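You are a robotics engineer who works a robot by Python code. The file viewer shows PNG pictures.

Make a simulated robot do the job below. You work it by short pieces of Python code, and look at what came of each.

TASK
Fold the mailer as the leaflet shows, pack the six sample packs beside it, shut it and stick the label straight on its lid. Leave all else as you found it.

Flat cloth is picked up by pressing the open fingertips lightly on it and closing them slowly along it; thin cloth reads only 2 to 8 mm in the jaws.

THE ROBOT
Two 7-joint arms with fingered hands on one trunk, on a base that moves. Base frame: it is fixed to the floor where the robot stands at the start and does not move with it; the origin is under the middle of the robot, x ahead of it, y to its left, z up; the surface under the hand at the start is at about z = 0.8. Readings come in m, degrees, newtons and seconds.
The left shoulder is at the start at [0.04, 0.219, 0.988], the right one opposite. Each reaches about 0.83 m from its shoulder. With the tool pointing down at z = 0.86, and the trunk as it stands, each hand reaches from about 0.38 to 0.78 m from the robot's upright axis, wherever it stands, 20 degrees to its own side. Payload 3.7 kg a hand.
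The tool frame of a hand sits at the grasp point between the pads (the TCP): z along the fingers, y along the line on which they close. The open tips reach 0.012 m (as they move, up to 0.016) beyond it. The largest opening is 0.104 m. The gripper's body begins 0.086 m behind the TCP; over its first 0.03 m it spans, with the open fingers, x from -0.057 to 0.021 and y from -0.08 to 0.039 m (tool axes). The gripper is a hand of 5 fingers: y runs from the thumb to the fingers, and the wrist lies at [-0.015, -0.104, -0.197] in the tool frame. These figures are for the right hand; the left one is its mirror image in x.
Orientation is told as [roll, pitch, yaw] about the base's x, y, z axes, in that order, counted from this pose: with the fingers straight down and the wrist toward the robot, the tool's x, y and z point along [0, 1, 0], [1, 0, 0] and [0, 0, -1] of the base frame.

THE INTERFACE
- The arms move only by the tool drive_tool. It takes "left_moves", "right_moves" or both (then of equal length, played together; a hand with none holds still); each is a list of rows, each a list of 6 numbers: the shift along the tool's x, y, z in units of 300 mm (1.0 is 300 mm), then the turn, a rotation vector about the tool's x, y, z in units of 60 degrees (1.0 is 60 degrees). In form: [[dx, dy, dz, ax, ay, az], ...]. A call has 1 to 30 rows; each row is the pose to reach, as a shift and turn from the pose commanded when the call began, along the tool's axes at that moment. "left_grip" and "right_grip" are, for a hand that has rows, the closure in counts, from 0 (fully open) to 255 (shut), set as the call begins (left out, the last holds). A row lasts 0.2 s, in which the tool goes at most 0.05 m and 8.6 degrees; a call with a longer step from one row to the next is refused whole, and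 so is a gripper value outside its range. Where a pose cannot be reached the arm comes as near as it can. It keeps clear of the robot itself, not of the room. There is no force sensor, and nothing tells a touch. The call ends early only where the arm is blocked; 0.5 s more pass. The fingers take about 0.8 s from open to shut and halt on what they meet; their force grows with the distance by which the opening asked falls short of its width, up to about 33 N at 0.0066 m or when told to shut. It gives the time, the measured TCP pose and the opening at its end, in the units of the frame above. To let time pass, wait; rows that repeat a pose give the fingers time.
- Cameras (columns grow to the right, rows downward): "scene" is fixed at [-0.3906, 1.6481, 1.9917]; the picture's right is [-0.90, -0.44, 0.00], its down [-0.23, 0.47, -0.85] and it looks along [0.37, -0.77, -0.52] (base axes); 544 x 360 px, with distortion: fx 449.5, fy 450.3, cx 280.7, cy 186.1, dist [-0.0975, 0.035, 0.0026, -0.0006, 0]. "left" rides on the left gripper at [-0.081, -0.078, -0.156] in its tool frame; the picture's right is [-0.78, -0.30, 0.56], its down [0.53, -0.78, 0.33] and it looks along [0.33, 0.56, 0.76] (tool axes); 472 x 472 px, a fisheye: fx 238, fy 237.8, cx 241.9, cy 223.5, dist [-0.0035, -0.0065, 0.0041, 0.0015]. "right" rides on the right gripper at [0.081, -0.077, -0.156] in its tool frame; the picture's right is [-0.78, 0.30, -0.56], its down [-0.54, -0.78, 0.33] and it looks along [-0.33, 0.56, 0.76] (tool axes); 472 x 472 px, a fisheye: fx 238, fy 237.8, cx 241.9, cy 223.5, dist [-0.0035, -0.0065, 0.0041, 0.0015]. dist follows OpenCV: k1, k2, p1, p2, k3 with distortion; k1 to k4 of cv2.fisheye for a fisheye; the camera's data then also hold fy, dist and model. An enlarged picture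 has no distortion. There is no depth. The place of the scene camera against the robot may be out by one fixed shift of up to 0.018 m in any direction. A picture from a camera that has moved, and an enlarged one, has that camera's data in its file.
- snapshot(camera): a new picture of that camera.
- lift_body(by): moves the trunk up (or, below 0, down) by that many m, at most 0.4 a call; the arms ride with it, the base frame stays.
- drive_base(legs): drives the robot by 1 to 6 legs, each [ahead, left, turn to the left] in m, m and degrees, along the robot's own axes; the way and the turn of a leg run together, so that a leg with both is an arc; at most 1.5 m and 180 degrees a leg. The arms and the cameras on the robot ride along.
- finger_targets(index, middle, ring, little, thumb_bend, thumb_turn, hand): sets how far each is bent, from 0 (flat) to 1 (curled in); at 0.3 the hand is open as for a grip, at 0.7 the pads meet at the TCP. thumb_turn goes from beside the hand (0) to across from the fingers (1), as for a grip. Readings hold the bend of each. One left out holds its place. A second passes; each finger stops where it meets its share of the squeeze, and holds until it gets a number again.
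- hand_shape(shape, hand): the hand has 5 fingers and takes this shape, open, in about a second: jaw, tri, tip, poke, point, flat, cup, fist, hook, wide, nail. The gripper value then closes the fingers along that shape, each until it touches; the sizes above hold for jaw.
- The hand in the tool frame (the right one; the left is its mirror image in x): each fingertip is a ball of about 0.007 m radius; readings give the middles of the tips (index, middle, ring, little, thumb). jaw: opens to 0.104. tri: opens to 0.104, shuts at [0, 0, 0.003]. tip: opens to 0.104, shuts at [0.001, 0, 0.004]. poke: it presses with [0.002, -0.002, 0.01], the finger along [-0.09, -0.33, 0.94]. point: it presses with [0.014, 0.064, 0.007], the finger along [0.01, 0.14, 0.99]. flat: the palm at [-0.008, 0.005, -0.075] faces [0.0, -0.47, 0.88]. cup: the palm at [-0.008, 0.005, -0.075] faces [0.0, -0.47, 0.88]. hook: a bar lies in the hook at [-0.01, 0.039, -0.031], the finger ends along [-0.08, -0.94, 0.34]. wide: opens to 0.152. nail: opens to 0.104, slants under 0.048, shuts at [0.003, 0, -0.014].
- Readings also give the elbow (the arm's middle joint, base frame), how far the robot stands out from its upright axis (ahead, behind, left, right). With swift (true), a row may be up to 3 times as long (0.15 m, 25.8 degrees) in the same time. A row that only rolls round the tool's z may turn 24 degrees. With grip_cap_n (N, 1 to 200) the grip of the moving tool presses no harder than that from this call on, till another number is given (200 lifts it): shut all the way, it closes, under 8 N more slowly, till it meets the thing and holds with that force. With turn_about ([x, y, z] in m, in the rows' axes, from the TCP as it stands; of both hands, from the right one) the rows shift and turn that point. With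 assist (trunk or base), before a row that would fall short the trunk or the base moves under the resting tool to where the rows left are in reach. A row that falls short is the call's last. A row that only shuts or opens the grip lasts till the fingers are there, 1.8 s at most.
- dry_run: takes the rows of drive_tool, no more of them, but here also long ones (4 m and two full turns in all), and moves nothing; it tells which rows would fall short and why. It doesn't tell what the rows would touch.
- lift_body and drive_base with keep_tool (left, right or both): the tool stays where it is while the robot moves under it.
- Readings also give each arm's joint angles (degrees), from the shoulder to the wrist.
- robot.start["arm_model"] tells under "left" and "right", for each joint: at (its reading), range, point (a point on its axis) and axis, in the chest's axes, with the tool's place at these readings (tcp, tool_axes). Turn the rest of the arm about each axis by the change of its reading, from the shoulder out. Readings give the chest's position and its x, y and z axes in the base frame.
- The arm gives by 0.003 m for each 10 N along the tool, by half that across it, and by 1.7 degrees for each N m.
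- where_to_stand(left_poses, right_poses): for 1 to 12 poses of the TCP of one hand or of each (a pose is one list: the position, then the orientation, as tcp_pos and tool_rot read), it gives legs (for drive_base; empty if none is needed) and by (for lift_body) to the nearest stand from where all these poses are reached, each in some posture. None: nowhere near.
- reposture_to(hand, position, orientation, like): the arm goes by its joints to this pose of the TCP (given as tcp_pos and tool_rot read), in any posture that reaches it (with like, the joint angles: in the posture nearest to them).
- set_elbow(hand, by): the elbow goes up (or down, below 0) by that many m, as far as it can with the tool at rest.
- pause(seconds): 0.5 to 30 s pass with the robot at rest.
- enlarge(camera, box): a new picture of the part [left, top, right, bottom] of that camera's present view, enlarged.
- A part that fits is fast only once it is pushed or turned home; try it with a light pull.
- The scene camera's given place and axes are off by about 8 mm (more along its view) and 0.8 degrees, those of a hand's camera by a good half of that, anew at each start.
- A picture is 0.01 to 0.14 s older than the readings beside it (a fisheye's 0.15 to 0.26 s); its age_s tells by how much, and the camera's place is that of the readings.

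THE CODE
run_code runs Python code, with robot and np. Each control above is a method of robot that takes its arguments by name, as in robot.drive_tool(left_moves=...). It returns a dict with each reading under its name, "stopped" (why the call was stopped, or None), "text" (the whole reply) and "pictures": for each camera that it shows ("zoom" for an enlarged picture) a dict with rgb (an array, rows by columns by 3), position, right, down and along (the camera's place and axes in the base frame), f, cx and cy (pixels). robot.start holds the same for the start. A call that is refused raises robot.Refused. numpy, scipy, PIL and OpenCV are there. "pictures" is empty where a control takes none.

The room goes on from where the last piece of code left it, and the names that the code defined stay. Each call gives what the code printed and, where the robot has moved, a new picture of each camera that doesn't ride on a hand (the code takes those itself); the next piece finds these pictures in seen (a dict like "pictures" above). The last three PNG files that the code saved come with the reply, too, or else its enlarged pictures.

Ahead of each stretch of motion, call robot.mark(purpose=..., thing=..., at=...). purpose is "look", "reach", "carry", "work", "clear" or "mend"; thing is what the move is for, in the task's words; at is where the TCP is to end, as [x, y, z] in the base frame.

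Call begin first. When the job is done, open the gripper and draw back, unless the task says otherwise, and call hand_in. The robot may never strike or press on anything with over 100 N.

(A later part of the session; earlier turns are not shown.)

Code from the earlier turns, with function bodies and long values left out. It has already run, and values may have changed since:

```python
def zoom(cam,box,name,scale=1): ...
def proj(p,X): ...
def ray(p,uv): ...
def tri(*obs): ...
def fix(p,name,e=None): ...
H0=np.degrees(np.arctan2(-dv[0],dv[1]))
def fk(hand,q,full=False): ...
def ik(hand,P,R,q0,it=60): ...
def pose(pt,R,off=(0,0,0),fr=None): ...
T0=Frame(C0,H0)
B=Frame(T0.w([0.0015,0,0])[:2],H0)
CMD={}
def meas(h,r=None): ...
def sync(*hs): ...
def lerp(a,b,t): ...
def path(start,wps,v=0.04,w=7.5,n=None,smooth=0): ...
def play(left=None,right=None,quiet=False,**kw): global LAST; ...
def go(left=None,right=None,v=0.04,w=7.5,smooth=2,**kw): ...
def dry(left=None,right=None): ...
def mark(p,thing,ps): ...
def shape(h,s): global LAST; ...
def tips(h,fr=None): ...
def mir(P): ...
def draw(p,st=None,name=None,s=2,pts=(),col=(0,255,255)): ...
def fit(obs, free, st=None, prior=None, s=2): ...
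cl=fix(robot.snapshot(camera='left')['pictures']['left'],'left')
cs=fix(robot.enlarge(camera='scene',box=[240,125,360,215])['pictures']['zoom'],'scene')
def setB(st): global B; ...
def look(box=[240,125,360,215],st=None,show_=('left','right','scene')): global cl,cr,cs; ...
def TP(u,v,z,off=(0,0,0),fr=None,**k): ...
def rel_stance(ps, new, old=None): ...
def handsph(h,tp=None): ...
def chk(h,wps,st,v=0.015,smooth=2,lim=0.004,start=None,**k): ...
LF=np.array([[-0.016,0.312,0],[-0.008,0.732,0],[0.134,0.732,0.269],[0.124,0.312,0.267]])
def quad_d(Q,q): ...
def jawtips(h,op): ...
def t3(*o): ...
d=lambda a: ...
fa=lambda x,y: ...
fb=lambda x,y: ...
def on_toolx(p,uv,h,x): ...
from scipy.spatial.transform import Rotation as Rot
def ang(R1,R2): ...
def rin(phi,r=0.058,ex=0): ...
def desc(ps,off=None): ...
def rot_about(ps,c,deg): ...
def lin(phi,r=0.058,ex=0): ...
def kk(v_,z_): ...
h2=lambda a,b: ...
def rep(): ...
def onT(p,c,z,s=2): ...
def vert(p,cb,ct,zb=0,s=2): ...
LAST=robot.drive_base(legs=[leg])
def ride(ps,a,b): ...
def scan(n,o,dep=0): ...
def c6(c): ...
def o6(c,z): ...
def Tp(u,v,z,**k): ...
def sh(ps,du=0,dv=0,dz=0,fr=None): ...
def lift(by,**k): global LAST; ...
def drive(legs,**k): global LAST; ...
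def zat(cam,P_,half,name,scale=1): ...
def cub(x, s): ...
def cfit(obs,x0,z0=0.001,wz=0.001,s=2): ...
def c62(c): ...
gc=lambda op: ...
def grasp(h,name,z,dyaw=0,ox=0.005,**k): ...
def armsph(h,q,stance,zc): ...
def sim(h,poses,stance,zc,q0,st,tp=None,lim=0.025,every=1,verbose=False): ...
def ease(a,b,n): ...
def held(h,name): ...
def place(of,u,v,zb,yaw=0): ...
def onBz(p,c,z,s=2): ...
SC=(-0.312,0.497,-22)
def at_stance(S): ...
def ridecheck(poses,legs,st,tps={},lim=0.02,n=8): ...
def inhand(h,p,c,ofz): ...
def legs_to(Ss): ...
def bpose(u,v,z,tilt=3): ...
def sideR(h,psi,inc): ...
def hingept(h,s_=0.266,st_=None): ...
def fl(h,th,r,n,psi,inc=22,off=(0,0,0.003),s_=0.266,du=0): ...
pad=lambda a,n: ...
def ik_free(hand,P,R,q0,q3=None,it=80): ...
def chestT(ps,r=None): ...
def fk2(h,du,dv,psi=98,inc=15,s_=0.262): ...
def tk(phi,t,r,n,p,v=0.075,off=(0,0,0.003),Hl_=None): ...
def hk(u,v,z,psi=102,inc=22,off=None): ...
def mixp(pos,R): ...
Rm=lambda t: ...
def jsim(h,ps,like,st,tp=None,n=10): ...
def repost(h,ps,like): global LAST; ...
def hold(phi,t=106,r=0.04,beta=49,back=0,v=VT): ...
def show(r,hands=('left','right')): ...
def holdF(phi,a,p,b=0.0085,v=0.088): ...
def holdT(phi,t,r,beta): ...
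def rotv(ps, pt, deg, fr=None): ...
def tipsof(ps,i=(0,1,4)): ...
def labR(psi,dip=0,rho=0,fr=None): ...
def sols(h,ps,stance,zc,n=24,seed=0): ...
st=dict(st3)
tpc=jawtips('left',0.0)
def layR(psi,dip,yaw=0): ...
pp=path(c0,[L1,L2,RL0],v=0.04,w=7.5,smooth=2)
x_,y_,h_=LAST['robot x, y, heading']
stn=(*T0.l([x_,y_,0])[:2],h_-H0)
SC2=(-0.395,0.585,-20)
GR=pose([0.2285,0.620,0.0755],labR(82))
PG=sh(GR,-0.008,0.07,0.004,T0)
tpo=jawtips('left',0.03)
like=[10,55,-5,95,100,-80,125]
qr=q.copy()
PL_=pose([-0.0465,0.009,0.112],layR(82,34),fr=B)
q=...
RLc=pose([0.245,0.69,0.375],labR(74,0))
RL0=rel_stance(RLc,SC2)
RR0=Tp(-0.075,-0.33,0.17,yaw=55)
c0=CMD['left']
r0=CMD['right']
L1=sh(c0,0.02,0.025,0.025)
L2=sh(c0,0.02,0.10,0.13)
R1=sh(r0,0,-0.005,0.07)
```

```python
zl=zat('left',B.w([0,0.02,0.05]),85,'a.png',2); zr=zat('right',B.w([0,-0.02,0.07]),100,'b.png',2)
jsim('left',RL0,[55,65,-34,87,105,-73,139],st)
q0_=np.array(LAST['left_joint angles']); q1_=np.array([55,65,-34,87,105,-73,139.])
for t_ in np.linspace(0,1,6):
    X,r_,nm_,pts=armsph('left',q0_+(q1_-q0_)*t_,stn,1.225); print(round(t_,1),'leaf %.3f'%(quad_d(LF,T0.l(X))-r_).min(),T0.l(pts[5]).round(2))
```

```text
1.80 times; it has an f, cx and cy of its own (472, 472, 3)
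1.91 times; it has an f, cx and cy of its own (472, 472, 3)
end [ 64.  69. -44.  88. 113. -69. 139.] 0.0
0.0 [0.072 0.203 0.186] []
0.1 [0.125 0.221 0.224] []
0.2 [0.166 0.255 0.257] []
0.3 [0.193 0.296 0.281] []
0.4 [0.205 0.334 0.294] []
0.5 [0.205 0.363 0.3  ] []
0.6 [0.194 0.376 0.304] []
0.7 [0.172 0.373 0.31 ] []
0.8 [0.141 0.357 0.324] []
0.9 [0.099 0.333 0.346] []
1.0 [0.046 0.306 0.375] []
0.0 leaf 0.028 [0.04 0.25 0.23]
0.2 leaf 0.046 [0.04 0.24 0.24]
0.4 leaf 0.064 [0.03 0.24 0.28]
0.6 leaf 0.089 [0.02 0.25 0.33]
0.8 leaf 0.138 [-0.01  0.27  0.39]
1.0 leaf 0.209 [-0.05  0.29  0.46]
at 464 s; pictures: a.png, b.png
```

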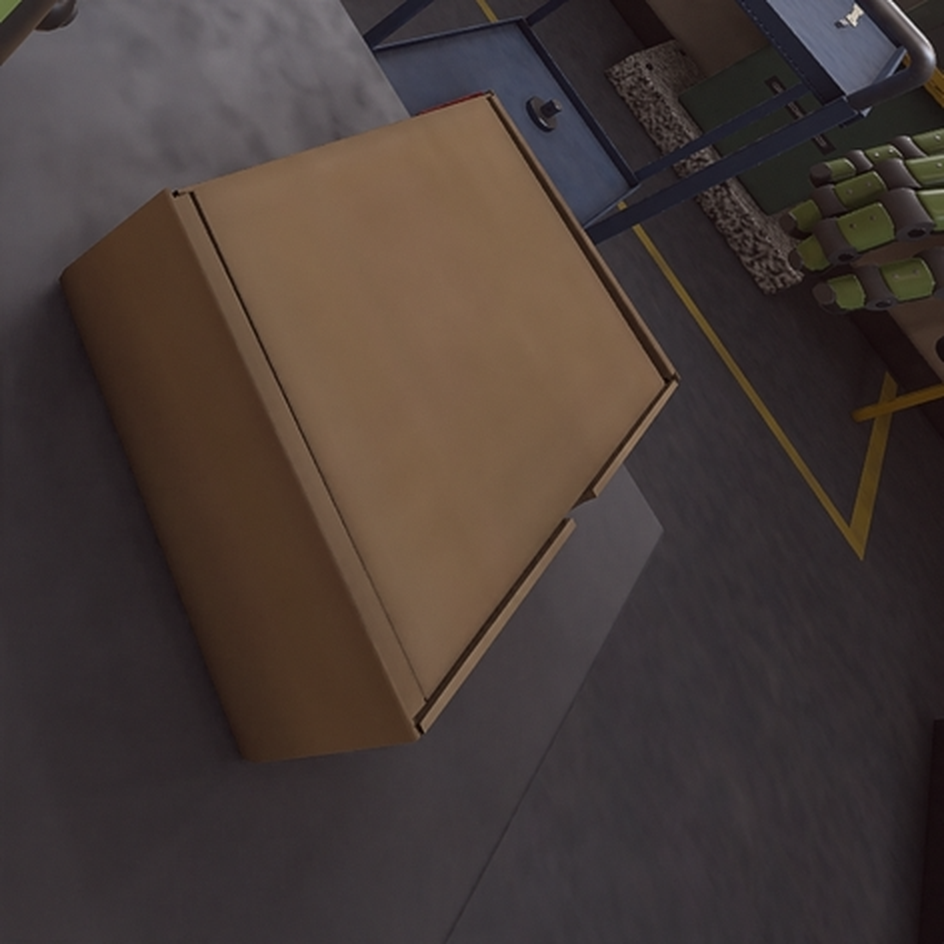

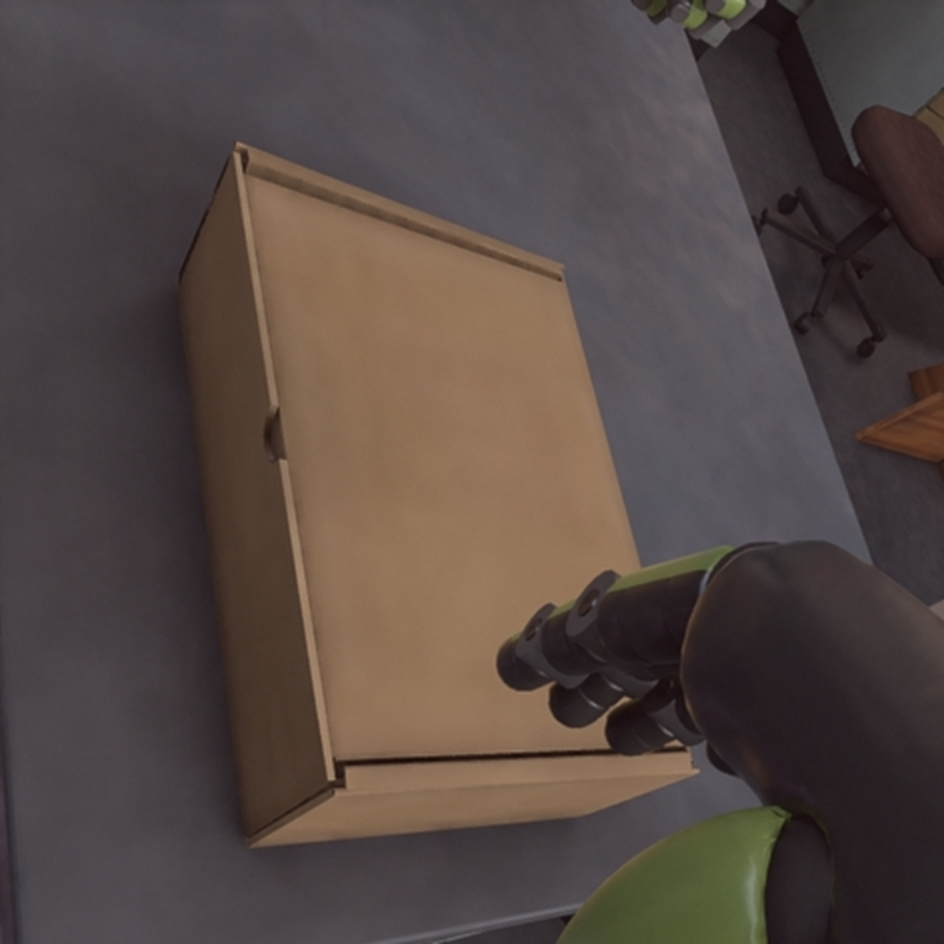

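```python
obs=[(zl,(167,190),'SL',0.0825,0.207),(zl,(417,741),'SL',-0.0825,0.207),(zl,(493,93),'SR',0.0825,-0.207),(zl,(679,378),'SR',-0.0825,-0.207),(zl,(250,761),'base',-0.0825,0.129),(zl,(61,275),'base',0.0825,0.129),
(zr,(238,143),'SL',-0.0825,0.207),(zr,(563,266),'SL',0.0825,0.207),(zr,(333,790),'SR',-0.0825,-0.207),(zr,(697,770),'SR',0.0825,-0.207),(zr,(251,846),'base',-0.0825,-0.129),
(cs,(607,497),'SL',-0.0825,0.207),(cs,(603,606),'base',-0.0825,0.129),(cs,(398,432),'SL',0.0825,0.207),(cs,(805,357),'SR',-0.0825,-0.207)]
s3=fit(obs,['u','v','yaw','z'],st)
print('left only');_=fit(obs[:6],['u','v','yaw'],s3); print('right only');_=fit(obs[6:11],['u','v','yaw'],s3)
st=dict(s3); st['z']=0; st['K']=90; st['lid']=91; setB(st)
P_,R_,o_,Rc_=chestT(RL0); q1_,_,_,_=ik('left',P_,R_,[55,65,-34,87,105,-73,139])
C_,r2,n2=handsph('left')
for t_ in np.linspace(0,1,11):
    p_,r__=fk('left',q0_+(q1_-q0_)*t_); X=(o_+Rc_@p_)+C_@(Rc_@r__).T; d_=quad_d(LF,T0.l(X))-r2; print(round(t_,1),'%.3f'%d_.min(),n2[d_.argmin()],end=' | ')
```

```text
{'u': '0.0285+-0.0003', 'v': '-0.1587+-0.0004', 'yaw': '-0.8+-0.1', 'z': '0.0014+-0.0004'}
res mm [0.6 0.5 0.6 2.5 1.4 0.8 1.9 1.9 3.2 2.6 0.9 5.  2.  0.3 2.2]
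left only
{'u': '0.0294+-0.0004', 'v': '-0.1587+-0.0006', 'yaw': '-0.7+-0.2'}
res mm [0.4 0.7 1.1 1.4 0.9 0.4]
right only
{'u': '0.0261+-0.0005', 'v': '-0.1586+-0.0005', 'yaw': '-0.9+-0.2'}
res mm [0.2 0.4 0.9 0.9 1.5]
0.0 0.025 wrist | 0.1 0.033 wrist | 0.2 0.041 wrist | 0.3 0.049 wrist | 0.4 0.043 flange | 0.5 0.044 flange | 0.6 0.044 palm | 0.7 0.046 palm | 0.8 0.057 f0 | 0.9 0.073 th | 1.0 0.112 th |
at 464 s; pictures: none, as the robot has not moved
```

```python
mark('reach','label on the dispenser',RLc)
repost('left',RL0,[55,65,-34,87,105,-73,139])
sync('left')
qr=np.array(LAST['left_joint angles'])
lg=legs_to([SC2]); print(lg)
C_,r2,n2=handsph('left')
for t_ in np.linspace(0,1,9):
    S_=tuple(np.array(stn)*(1-t_)+np.array(SC2)*t_); p_=ride(CMD['left'],tuple(LAST['robot x, y, heading']),at_stance(S_))
    X,r_,nm_,pts=armsph('left',qr,S_,1.225)
    print(round(t_,2),T0.l(p_[0]).round(2),'arm %.3f hand %.3f'%((quad_d(LF,T0.l(X))-r_).min(),(quad_d(LF,T0.l(p_[0]+C_@p_[1].T))-r2).min()))
look([110,140,290,275],None,('left',))
```

```text
code279:2: UserWarning: Gimbal lock detected. Setting third angle to zero since it is not possible to uniquely determine all angles.
  repost('left',RL0,[55,65,-34,87,105,-73,139])
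t 468.8 stopped: None | base [-0.1153, -0.307, -7.5] chest z 1.2281
  left tcp(T) [0.0825 0.1444 0.3748] rpy(T) [ 129.2   89.8 -102.7] w 0.0399 hook q [ 58  66 -35  87 109 -72 140] elb [-0.32  0.32  0.37]
[[-0.044803638630477156, 0.7827273100295801, -21.812114353701745]]
0.0 [0.08 0.14 0.37] arm 0.227 hand 0.112
0.12 [0.11 0.21 0.37] arm 0.207 hand 0.057
0.25 [0.13 0.28 0.37] arm 0.191 hand 0.039
0.38 [0.15 0.35 0.37] arm 0.178 hand 0.034
0.5 [0.18 0.42 0.37] arm 0.167 hand 0.038
0.62 [0.2  0.49 0.37] arm 0.157 hand 0.045
0.75 [0.21 0.56 0.37] arm 0.148 hand 0.054
0.88 [0.23 0.62 0.37] arm 0.164 hand 0.064
1.0 [0.25 0.69 0.37] arm 0.204 hand 0.073
at 470 s; pictures: scene, a.png
```

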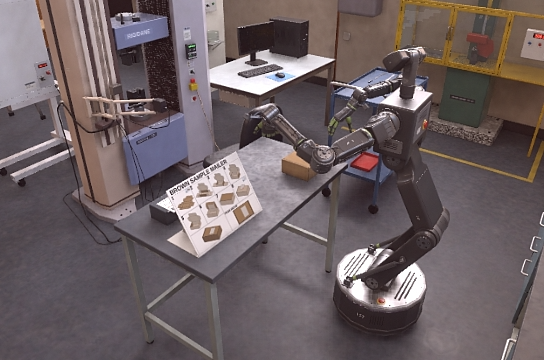

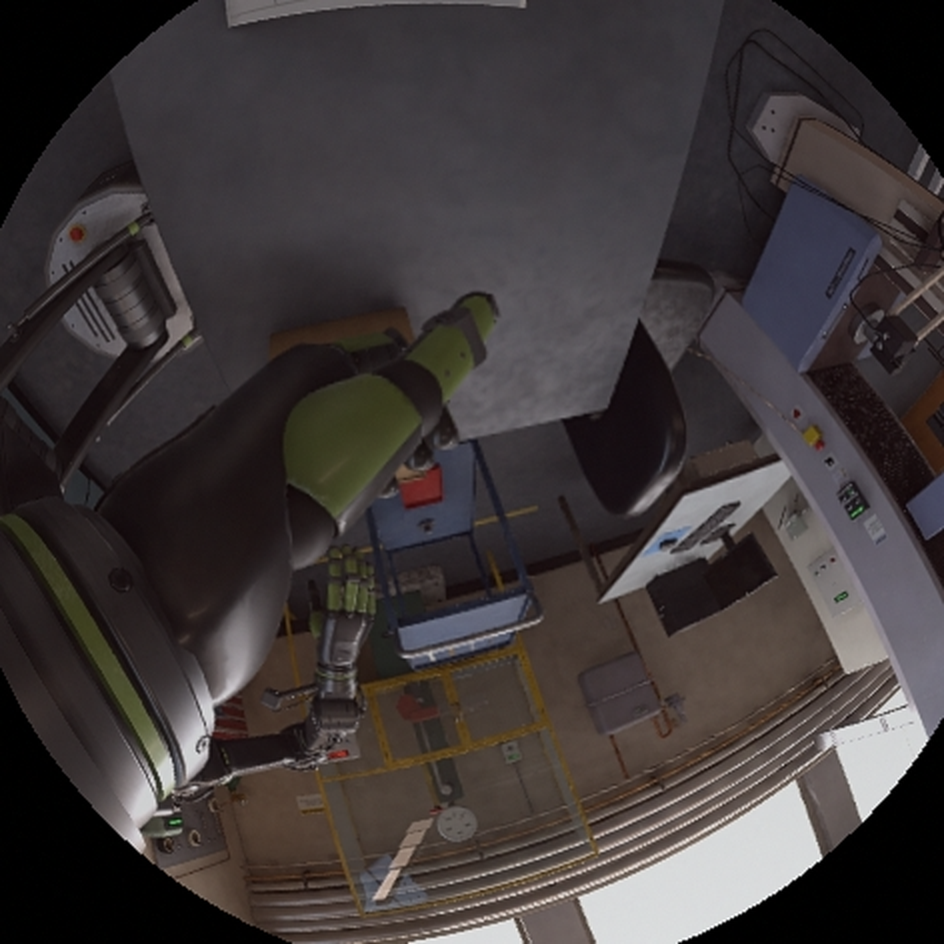

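```python
ridecheck({'right':CMD['right']},[SC2],st,lim=0.04)
mark('reach','label on the dispenser',RLc)
drive(lg)
look([110,120,290,275],None,('left','scene'))
zd=zat('left',T0.w([0.24,0.60,0.06]),50,'b.png',2)
```

```text
(-0.395, 0.585, -20) 1.0 right [-0.076  0.307  0.17 ] []
t 474.7 stopped: None | base [0.0898, 0.4284, -30.4] chest z 1.2277
  left tcp(T) [0.2546 0.6602 0.3755] rpy(T) [-173.    89.8  -68.1] w 0.0399 hook q [ 58  66 -35  88 109 -72 140] elb [-0.05  0.98  0.37]
  right tcp(T) [-0.0773  0.2839  0.1705] rpy(T) [ 0.3  0.1 31.6] w 0.0961 jaw q [ 78  65 -89 127  73 -49  13] elb [-0.39  0.03  0.4 ]
stance [-0.391  0.569] -21.1
3.52 times; it has an f, cx and cy of its own (472, 472, 3)
at 477 s; pictures: scene, a.png, c.png, b.png
```

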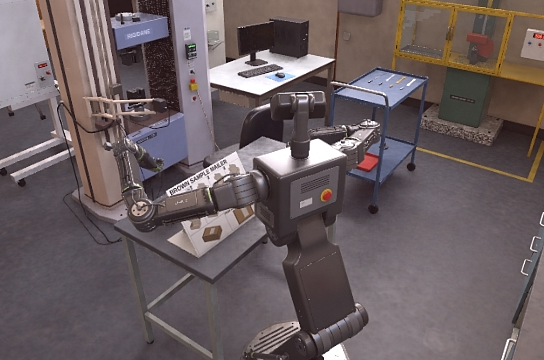

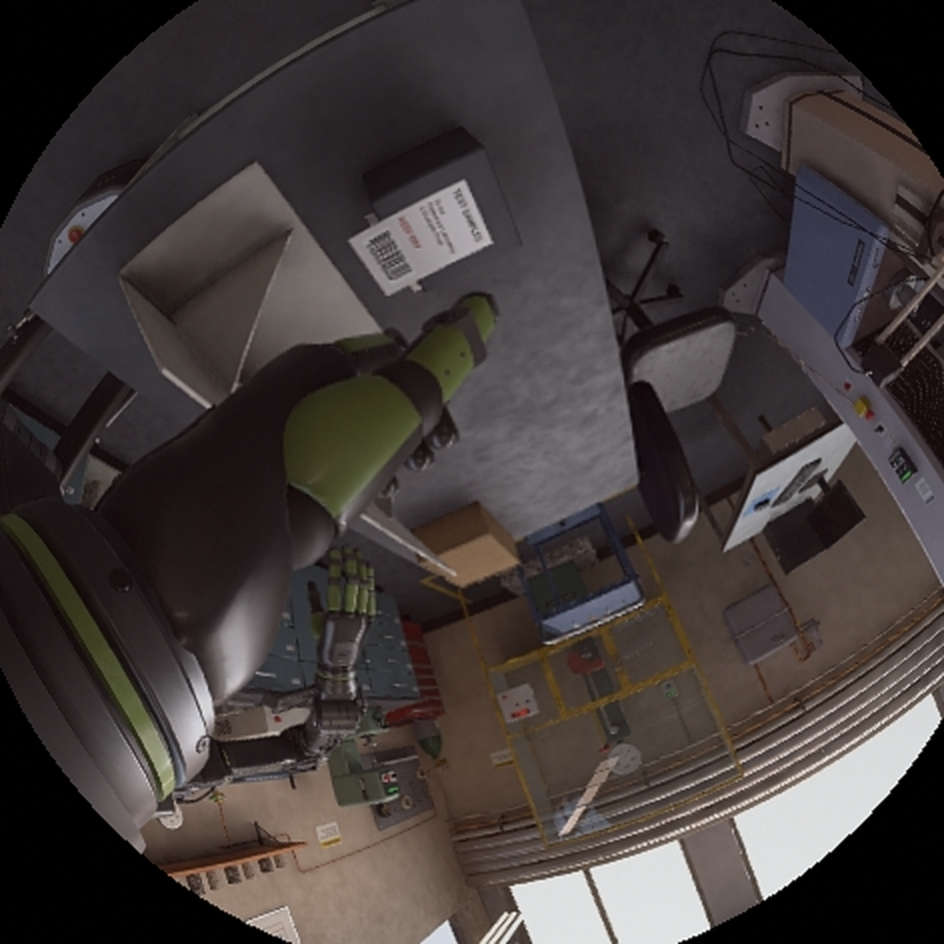

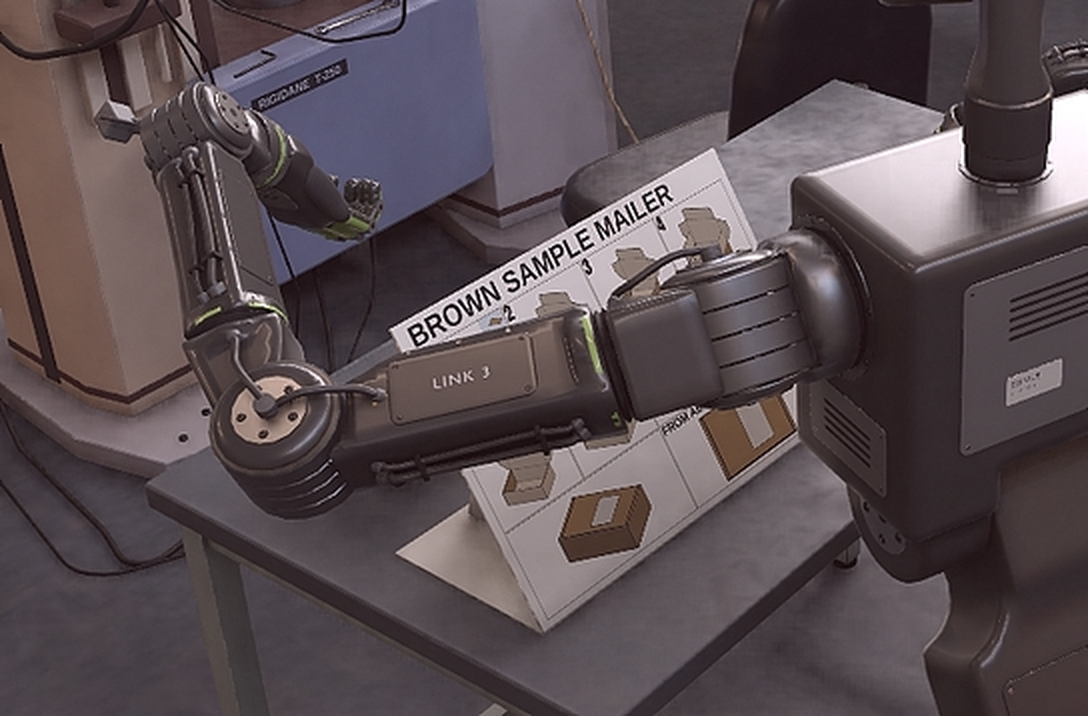

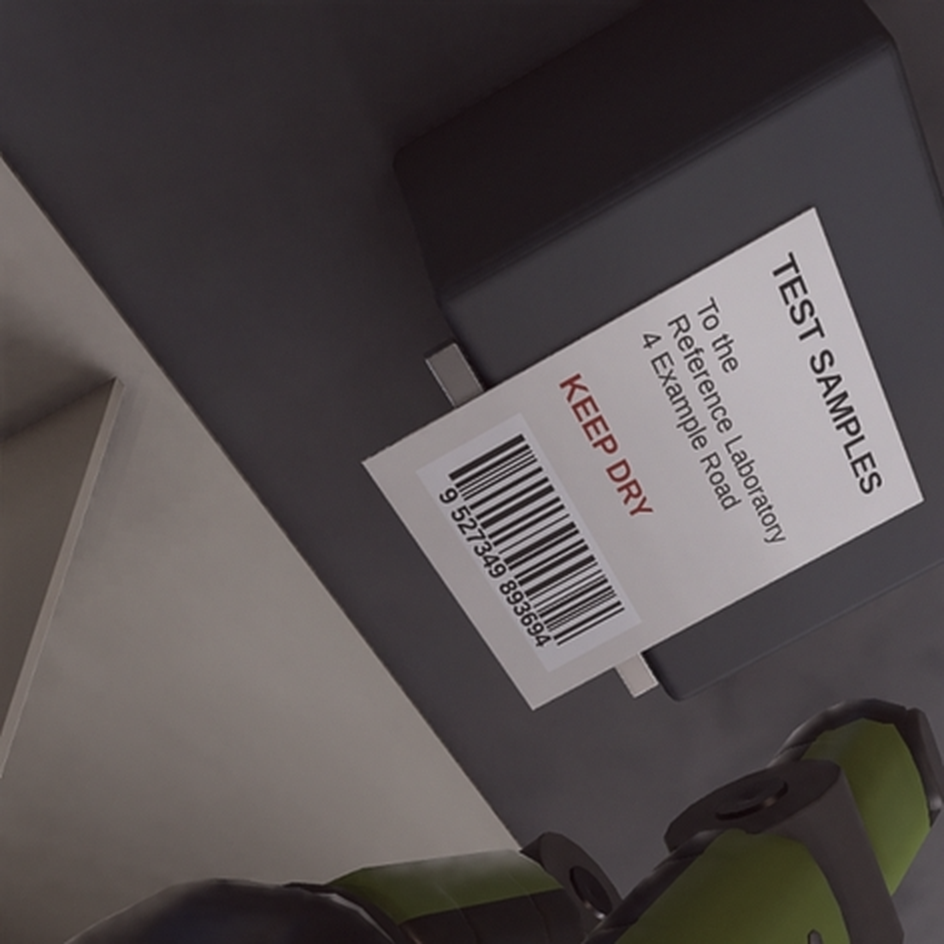

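```python
zd1=zd; cl1=cl
LC1={'NL':(362,461),'NR':(533,710),'FL':(815,208),'FR':(924,500)}
for z_ in (0.0735,0.0755):
    P4={k:onT(zd1,c,z_) for k,c in LC1.items()}; print(z_,{k:v.round(4) for k,v in P4.items()},[round(np.linalg.norm(P4[a]-P4[b]),4) for a,b in (('NL','NR'),('FL','FR'),('NL','FL'),('NR','FR'))])
for c in ((425,355),(455,343),(455,404),(635,697),(657,686)): print('bar',onT(zd1,c,0.074).round(4))
print('body',vert(zd1,(395,160),(440,300)),onT(zd1,(440,300),0.072).round(4),onT(zd1,(675,700),0.072).round(4))
print('gusset foot',onT(zd1,(120,380),0.002).round(4),'plate',onT(cl1,(258,162),0.002).round(4),onT(zd1,(520,850),0.002).round(4))
for z_ in (0.05,0.075,0.1,0.12): print(z_,onT(zd1,(2,775),z_).round(4))
print('leaflet corners',onT(cl1,(120,272),0).round(4),onT(cl1,(165,372),0.269).round(4))
print(T0.l(cl1['position']))
```

```text
0.0735 {'NL': array([0.2203, 0.6447, 0.0735]), 'NR': array([0.2194, 0.569 , 0.0735]), 'FL': array([0.3338, 0.643 , 0.0735]), 'FR': array([0.333 , 0.5679, 0.0735])} [np.float64(0.0758), np.float64(0.0752), np.float64(0.1135), np.float64(0.1136)]
0.0755 {'NL': array([0.2207, 0.6457, 0.0755]), 'NR': array([0.2198, 0.5703, 0.0755]), 'FL': array([0.3336, 0.644 , 0.0755]), 'FR': array([0.3328, 0.5692, 0.0755])} [np.float64(0.0754), np.float64(0.0748), np.float64(0.1129), np.float64(0.113)]
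bar [0.2451 0.6575 0.074 ]
bar [0.252  0.6565 0.074 ]
bar [0.2449 0.6456 0.074 ]
bar [0.244  0.5581 0.074 ]
bar [0.2505 0.5578 0.074 ]
body (array([0.2537, 0.6644, 0.    ]), np.float64(0.072)) [0.2538 0.6645 0.072 ] [0.2525 0.5499 0.072 ]
gusset foot [0.1681 0.6553 0.002 ] plate [0.1798 0.7368 0.002 ] [0.174  0.4762 0.002 ]
0.05 [0.0906 0.6106 0.05  ]
0.075 [0.1032 0.6241 0.075 ]
0.1 [0.1159 0.6377 0.1   ]
0.12 [0.126  0.6486 0.12  ]
leaflet corners [-0.01    0.7408  0.    ] [0.1436 0.739  0.269 ]
[0.2963 0.8314 0.4563]
at 477 s; pictures: none, as the robot has not moved
```

```python
def boxd(q,lo,hi):
    lo,hi=np.array(lo),np.array(hi); e_=np.maximum(np.maximum(lo-q,q-hi),0); return np.linalg.norm(e_,axis=1)
def gusd(q):
    e_=np.array([0.105-0.168,0.2]); e_/=np.linalg.norm(e_); n_=np.array([e_[1],-e_[0]])
    out_=np.maximum((q[:,[0,2]]-[0.168,0])@n_,0); return np.hypot(out_,np.maximum(np.abs(q[:,1]-0.655)-0.002,0))
def dchk(ps,tp):
    C_,r2,n2=handsph('left',tp); q=T0.l(ps[0]+C_@ps[1].T); o=[]
    for nm,d_ in (('leaf',quad_d(LF+[0.006,0.007,0],q)),('gus',gusd(q)),('disp',boxd(q,(0.253,0.55,0),(0.365,0.665,0.072))),('bar',boxd(q,(0.245,0.558,0.070),(0.253,0.657,0.074))),('lab',boxd(q,(0.2205,0.57,0.0745),(0.3337,0.645,0.075))),('tab',q[:,2]-0.002)):
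        d_=d_-r2
        if d_.min()<0.03: o.append('%s~%s %.0f'%(nm,n2[d_.argmin()],d_.min()*1000))
    return o
tpo=jawtips('left',0.026)
GR=pose([0.2312,0.627,0.0748],labR(82)); PG=sh(GR,-0.007,0.05,0.002,T0)
W1=sh(PG,0.018,0.02,0.13,T0); W2=sh(PG,0.002,0.015,0.025,T0)
pp=path(CMD['left'],[W1,W2,PG],v=0.04,smooth=1)
for p_ in pp+[GR]: print(T0.l(p_[0]).round(3),dchk(p_,tpo))
print(dchk(GR,jawtips('left',0)))
dry(left=pp+[GR])
```

```text
[0.252 0.668 0.338] []
[0.249 0.677 0.301] []
[0.246 0.685 0.263] []
[0.243 0.691 0.225] []
[0.239 0.695 0.187] []
[0.233 0.694 0.15 ] []
[0.228 0.691 0.112] ['disp~f0 28', 'bar~f0 30']
[0.224 0.677 0.077] ['disp~f0 17', 'bar~f0 19', 'lab~f1 26', 'tab~f1 18']
[0.231 0.627 0.075] ['gus~f3 18', 'disp~f0 8', 'bar~f0 10', 'lab~th 12', 'tab~f1 16']
['gus~f3 19', 'disp~f0 8', 'bar~f0 1', 'lab~th -0', 'tab~f1 23']
every row is in reach
left fingertips at the last pose, as now bent (base frame): [[0.721, 0.402, 0.843], [0.702, 0.395, 0.839], [0.684, 0.402, 0.845], [0.667, 0.417, 0.854], [0.764, 0.426, 0.828]]
at 479 s; pictures: scene
```

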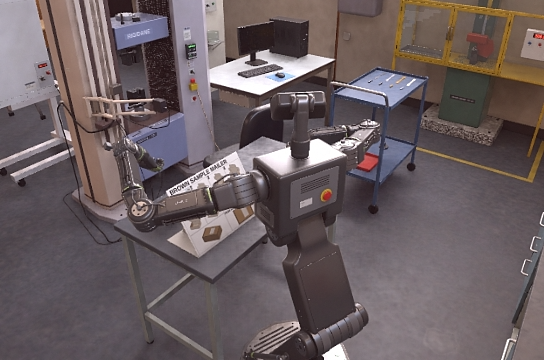

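```python
mark('reach','label on the dispenser',PG)
shape('left','jaw')
pp=path(CMD['left'],[W1,W2],v=0.04,smooth=1)+ease(W2,PG,3)[1:]
play(left=pp,left_grip=gc(0.026))
print(tips('left',T0))
look([110,140,290,275],None,('left',))
zd=zat('left',T0.w([0.24,0.64,0.075]),55,'b.png',2)
zs=fix(zoom('scene',[130,175,205,235],'c.png',2),'scene')
```

```text
left jaw bend [0.31, 0.32, 0.31, 0.32, 0.33, 0.93] 0.0962 
 [[-0.0057  0.058   0.0031]
 [ 0.0111  0.0573  0.004 ]
 [ 0.0273  0.0587 -0.0001]
 [ 0.0429  0.055  -0.0178]
 [-0.0071 -0.055   0.0033]] None
t 482.2 stopped: None | base [0.0897, 0.4284, -30.4] chest z 1.2272
  left tcp(T) [0.2238 0.6764 0.0763] rpy(T) [-123.1   89.8  -24.9] w 0.0249 jaw q [ 26  56 -37  70 118 -56  96] elb [-0.09  0.96  0.26]
NOTE left joints allow a turn about the tool's z of: [140.0, -50.0]
   off cmd(T) [-0.0004 -0.0006 -0.0005] 0.3 deg
[[0.2304 0.673  0.057 ]
 [0.2136 0.6704 0.056 ]
 [0.1963 0.6729 0.0553]
 [0.1799 0.6818 0.0533]
 [0.2237 0.6738 0.0978]]
3.90 times; it has an f, cx and cy of its own (472, 472, 3)
5.93 times; it has an f, cx and cy of its own (358, 544, 3)
at 484 s; pictures: scene, a.png, b.png, c.png
```

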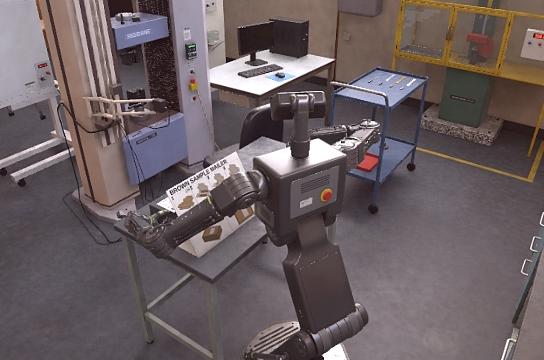

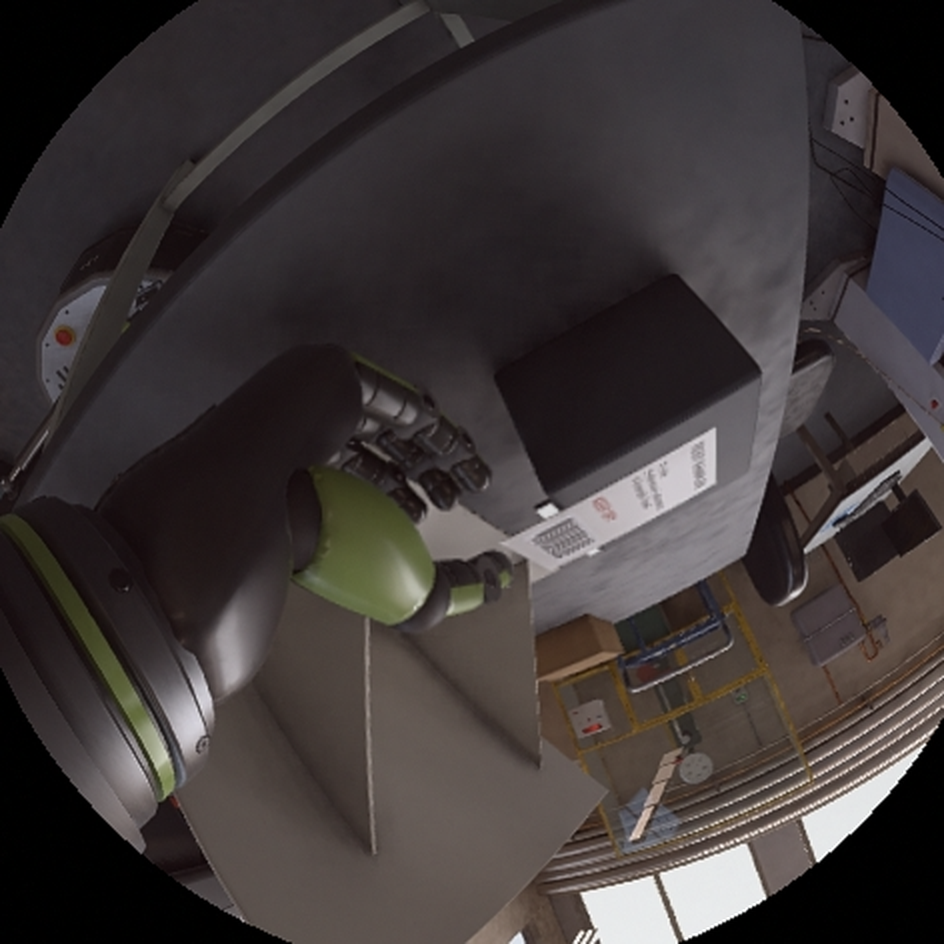

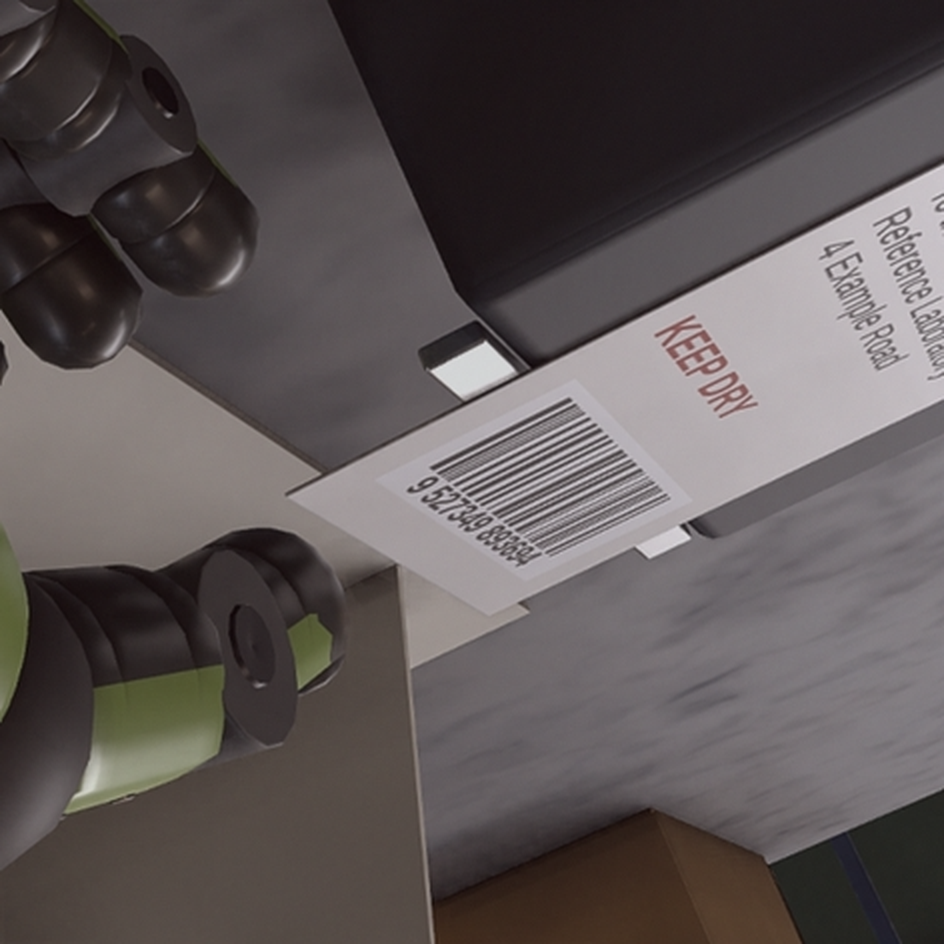

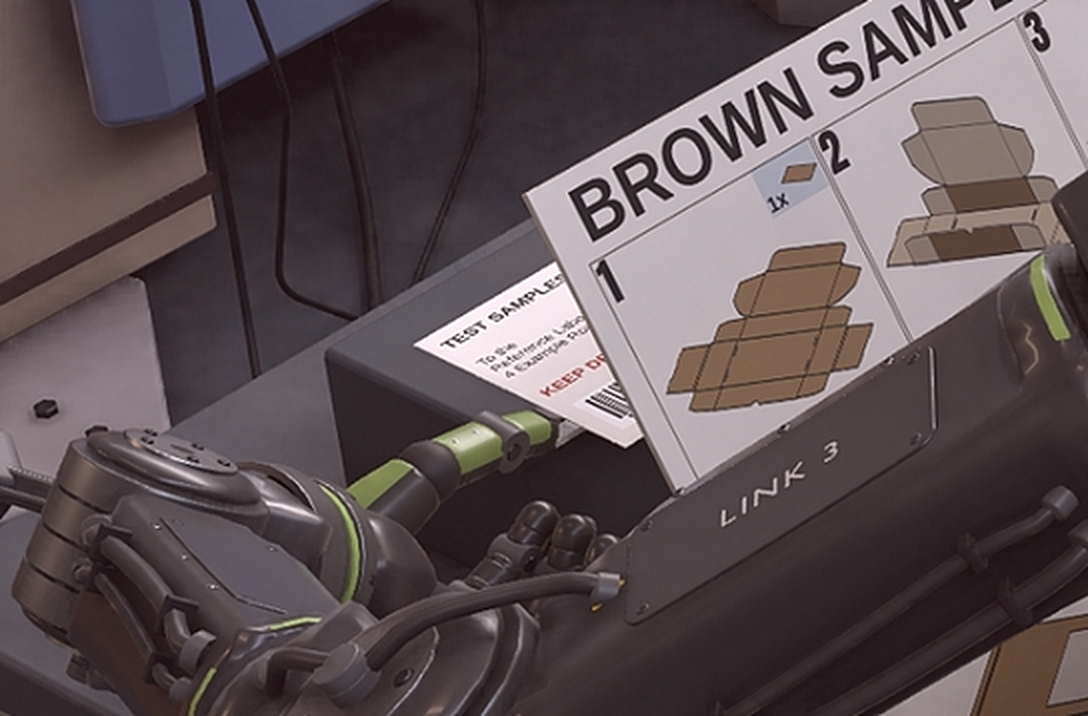

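```python
zd2=zd; cl2=cl
def x1(c): return ((c[0]+.5)/2-.5,(c[1]+.5)/2-.5)
for nm,a,b in (('NL',(362,461),(zd2,(287,495))),('NR',(533,710),(zd2,(489,615))),('barL',(425,355),(zd2,(428,372))),('barR',(635,697),(zd2,(648,559))),('FL',(815,208),(cl2,(716,428))),('FR',(924,500),(cl2,(716,484)))):
    X,e_=tri((zd1,x1(a)),(b[0],x1(b[1]))); print(nm,T0.l(X).round(4),e_,'| on plane',onT(b[0],b[1],0.0745).round(4))
P_,R_=meas('left'); TPs=P_+np.array(LAST['left_fingertips'])@R_.T
draw(zd2,None,'b.png',pts=list(TPs[[0,1,4]]))
print([((np.array(proj(zd2,X)).ravel()+.5)*2-.5).round() for X in TPs[[0,1,4]]], [round(2*zd2['f']*0.007/((X-zd2['position'])@zd2['along'])) for X in TPs[[0,1,4]]])
print(T0.l(zd2['position']))
```

```text
NL [0.2205 0.6447 0.0735] [0.0002, 0.0002] | on plane [0.2214 0.647  0.0745]
NR [0.2195 0.5684 0.0727] [0.0002, 0.0002] | on plane [0.221  0.574  0.0745]
barL [0.245  0.6573 0.0737] [0.0001, 0.0001] | on plane [0.2453 0.6591 0.0745]
barR [0.2436 0.5566 0.0719] [0.0001, 0.0001] | on plane [0.2447 0.5651 0.0745]
FL [0.3334 0.643  0.0737] [0.0003, 0.0003] | on plane [0.3327 0.6448 0.0745]
FR [0.3328 0.5674 0.0729] [0.0003, 0.0003] | on plane [0.3316 0.5725 0.0745]
[array([208., 261.]), array([ 90., 330.]), array([268., 630.])] [64, 62, 71]
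[0.2851 0.8417 0.1588]
at 484 s; pictures: b.png
```

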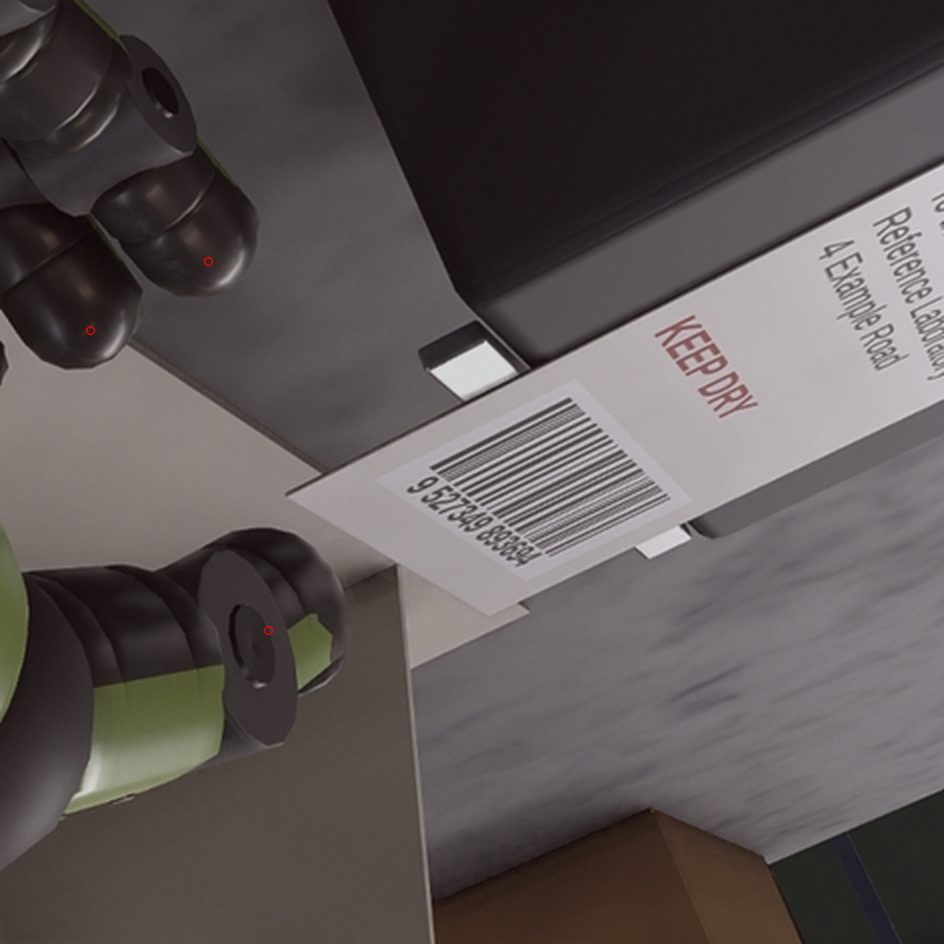

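```python
vis=[(196,233),(78,305),(272,604)]
dm=np.mean([ray(zd2,x1(c))[1] for c in vis],0); dt=np.mean([(X-zd2['position'])/np.linalg.norm(X-zd2['position']) for X in TPs[[0,1,4]]],0)
rv=np.cross(dm,dt)/np.linalg.norm(dm)/np.linalg.norm(dt); Rt2=meas('left')[1]; rvT=Rt2.T@rv; dT=Rt2.T@((dt-dm)*0.19)
print('rot deg',np.degrees(rvT),'shift',dT,'T0',(dt-dm)*0.19@T0.R)
Rt1=labR(75.1)
def tri2(L):
    A=np.zeros((3,3));b=np.zeros(3)
    for o,d_ in L: M=np.eye(3)-np.outer(d_,d_); A+=M; b+=M@o
    return T0.l(np.linalg.solve(A,b)).round(4)
for nm,a,b in (('NL',(362,461),(zd2,(287,495))),('NR',(533,710),(zd2,(489,615))),('barL',(425,355),(zd2,(428,372))),('FL',(815,208),(cl2,(716,428)))):
    o1,d1=ray(zd1,x1(a)); o2,d2=ray(b[0],x1(b[1]))
    print(nm,'rot',tri2([(o1,Rot.from_rotvec(Rt1@rvT).apply(d1)),(o2,Rot.from_rotvec(Rt2@rvT).apply(d2))]),'shift',tri2([(o1+Rt1@dT,d1),(o2+Rt2@dT,d2)]))
```

```text
rot deg [ 0.7108  0.0462 -0.4123] shift [ 0.0007 -0.0024  0.001 ] T0 [-0.0006 -0.0011  0.0024]
NL rot [0.2183 0.6384 0.0743] shift [0.2199 0.6435 0.0759]
NR rot [0.2175 0.5621 0.0751] shift [0.2189 0.5672 0.0751]
barL rot [0.2431 0.651  0.074 ] shift [0.2444 0.6562 0.0761]
FL rot [0.333  0.637  0.0742] shift [0.3329 0.6419 0.0761]
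at 484 s; pictures: none, as the robot has not moved
```

```python
GR=pose([0.2301,0.6265,0.0752],labR(82))
mark('reach','label on the dispenser',GR)
play(left=ease(CMD['left'],GR,4))
print(tips('left',T0))
look([110,140,290,275],None,())
zd=zat('left',T0.w([0.235,0.63,0.075]),42,'b.png',2)
zs=fix(zoom('scene',[135,180,200,230],'c.png',2),'scene')
```

```text
t 485.5 stopped: None | base [0.0898, 0.4284, -30.4] chest z 1.2272
  left tcp(T) [0.2295 0.6257 0.0749] rpy(T) [-119.1   89.7  -21.1] w 0.0249 jaw q [ 30  51 -40  71 113 -53 102] elb [-0.08  0.94  0.25]
NOTE left joints allow a turn about the tool's z of: [140.0, -50.0]
   off cmd(T) [-0.0006 -0.0008 -0.0003] 0.3 deg
[[0.2362 0.6224 0.0556]
 [0.2194 0.6198 0.0546]
 [0.202  0.6223 0.0539]
 [0.1857 0.6313 0.0518]
 [0.2294 0.6231 0.0964]]
5.36 times; it has an f, cx and cy of its own (472, 472, 3)
7.10 times; it has an f, cx and cy of its own (358, 544, 3)
at 487 s; pictures: scene, b.png, c.png
```

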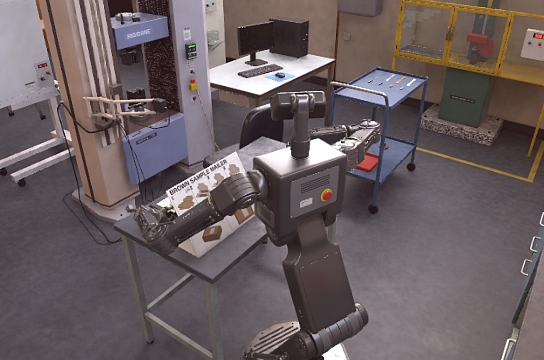

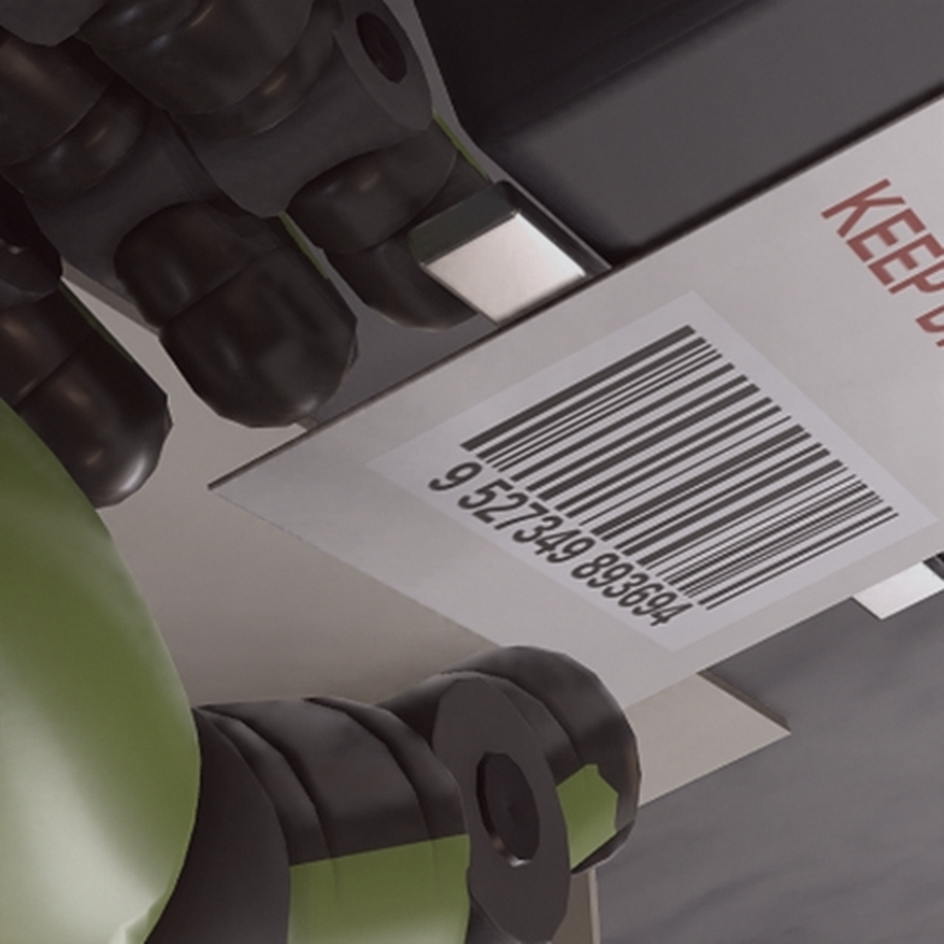

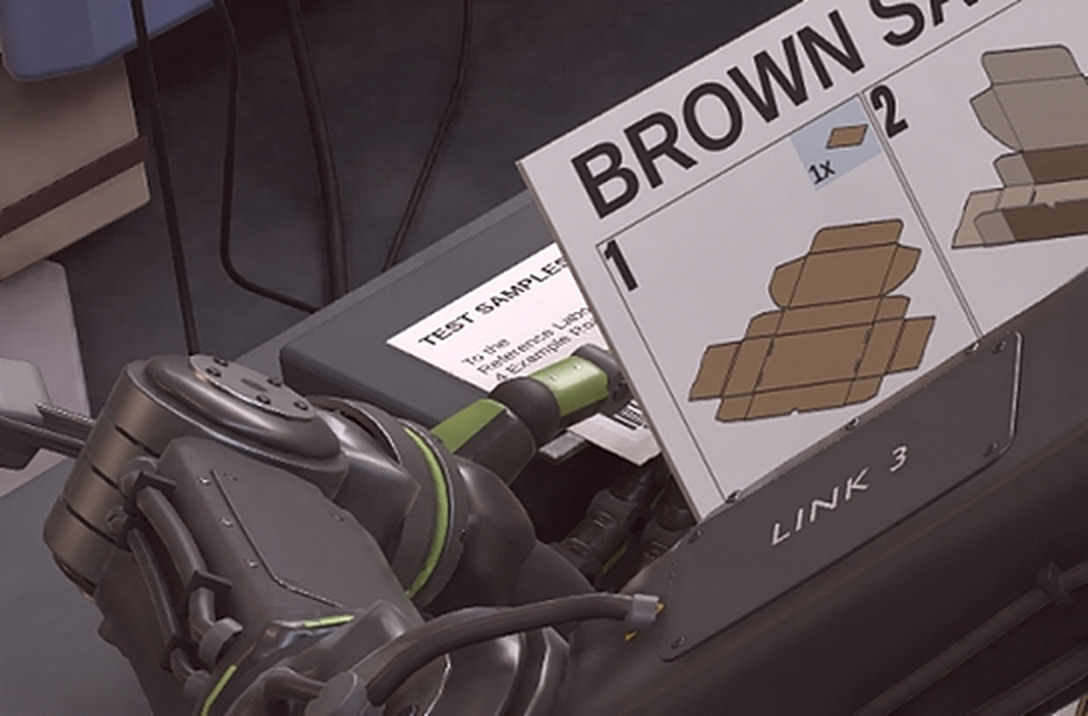

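```python
zd3=zd; Rt3=meas('left')[1]
def rayc(p,c,Rt,k=1.0):
    o,d_=ray(p,x1(c)); return o+(1-k)*Rt@dT, Rot.from_rotvec(k*Rt@rvT).apply(d_)
for k_ in (1,0):
  for nm,a,b,c in (('NL',(362,461),(287,495),(208,487)),('barL',(425,355),(428,372),(424,267)),('barR',(635,697),(648,559),(881,618))):
    print(k_,nm,tri2([rayc(zd1,a,Rt1,k_),rayc(zd2,b,Rt2,k_),rayc(zd3,c,Rt3,k_)]),tri2([rayc(zd1,a,Rt1,k_),rayc(zd3,c,Rt3,k_)]))
P_,R_=meas('left'); print(T0.l(P_+np.array([[-0.006,0.007,0.004],[0.011,0.007,0.004],[0,-0.008,0.003]])@R_.T))
```

```text
1 NL [0.2181 0.6386 0.0742] [0.2179 0.6384 0.0739]
1 barL [0.243  0.6511 0.074 ] [0.2429 0.651  0.0739]
1 barR [0.2417 0.5501 0.0741] [0.2415 0.5498 0.0737]
0 NL [0.22   0.6437 0.0763] [0.2201 0.6441 0.077 ]
0 barL [0.2445 0.6564 0.0768] [0.2448 0.657  0.0779]
0 barR [0.2429 0.5557 0.0746] [0.2429 0.556  0.0749]
[[0.2361 0.6226 0.0679]
 [0.2192 0.6202 0.0679]
 [0.2299 0.6228 0.0829]]
at 487 s; pictures: none, as the robot has not moved
```

```python
mark('work','pinch the label',CMD['left'])
play(left=[CMD['left']],left_grip=255,grip_cap_n=14)
print(tips('left',T0)); print(LAST['left_bend'],np.array(LAST['left_fingertips']))
look([110,140,290,275],None,())
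zd=zat('left',T0.w([0.27,0.62,0.075]),75,'b.png',2)
zs=fix(zoom('scene',[135,180,200,230],'c.png',2),'scene')
```

```text
t 488.7 stopped: None | base [0.0898, 0.4284, -30.4] chest z 1.2272
  left tcp(T) [0.2296 0.6257 0.0746] rpy(T) [-104.1   89.9   -5.9] w 0.0001 jaw q [ 30  51 -40  71 113 -53 102] elb [-0.07  0.94  0.26]
NOTE left joints allow a turn about the tool's z of: [140.0, -50.0]
   off cmd(T) [-0.0005 -0.0008 -0.0006] 0.2 deg
[[0.2354 0.6223 0.0716]
 [0.2189 0.6198 0.0675]
 [0.2021 0.6208 0.075 ]
 [0.185  0.6314 0.0718]
 [0.2305 0.6229 0.0814]]
[0.7, 0.7, 0.71, 0.71, 0.7, 1.0] [[-0.0052  0.003   0.0042]
 [ 0.0115  0.0071  0.0043]
 [ 0.028  -0.0004  0.001 ]
 [ 0.0434  0.0027 -0.012 ]
 [-0.0005 -0.0068  0.0029]]
2.74 times; it has an f, cx and cy of its own (472, 472, 3)
7.10 times; it has an f, cx and cy of its own (358, 544, 3)
at 490 s; pictures: scene, b.png, c.png
```

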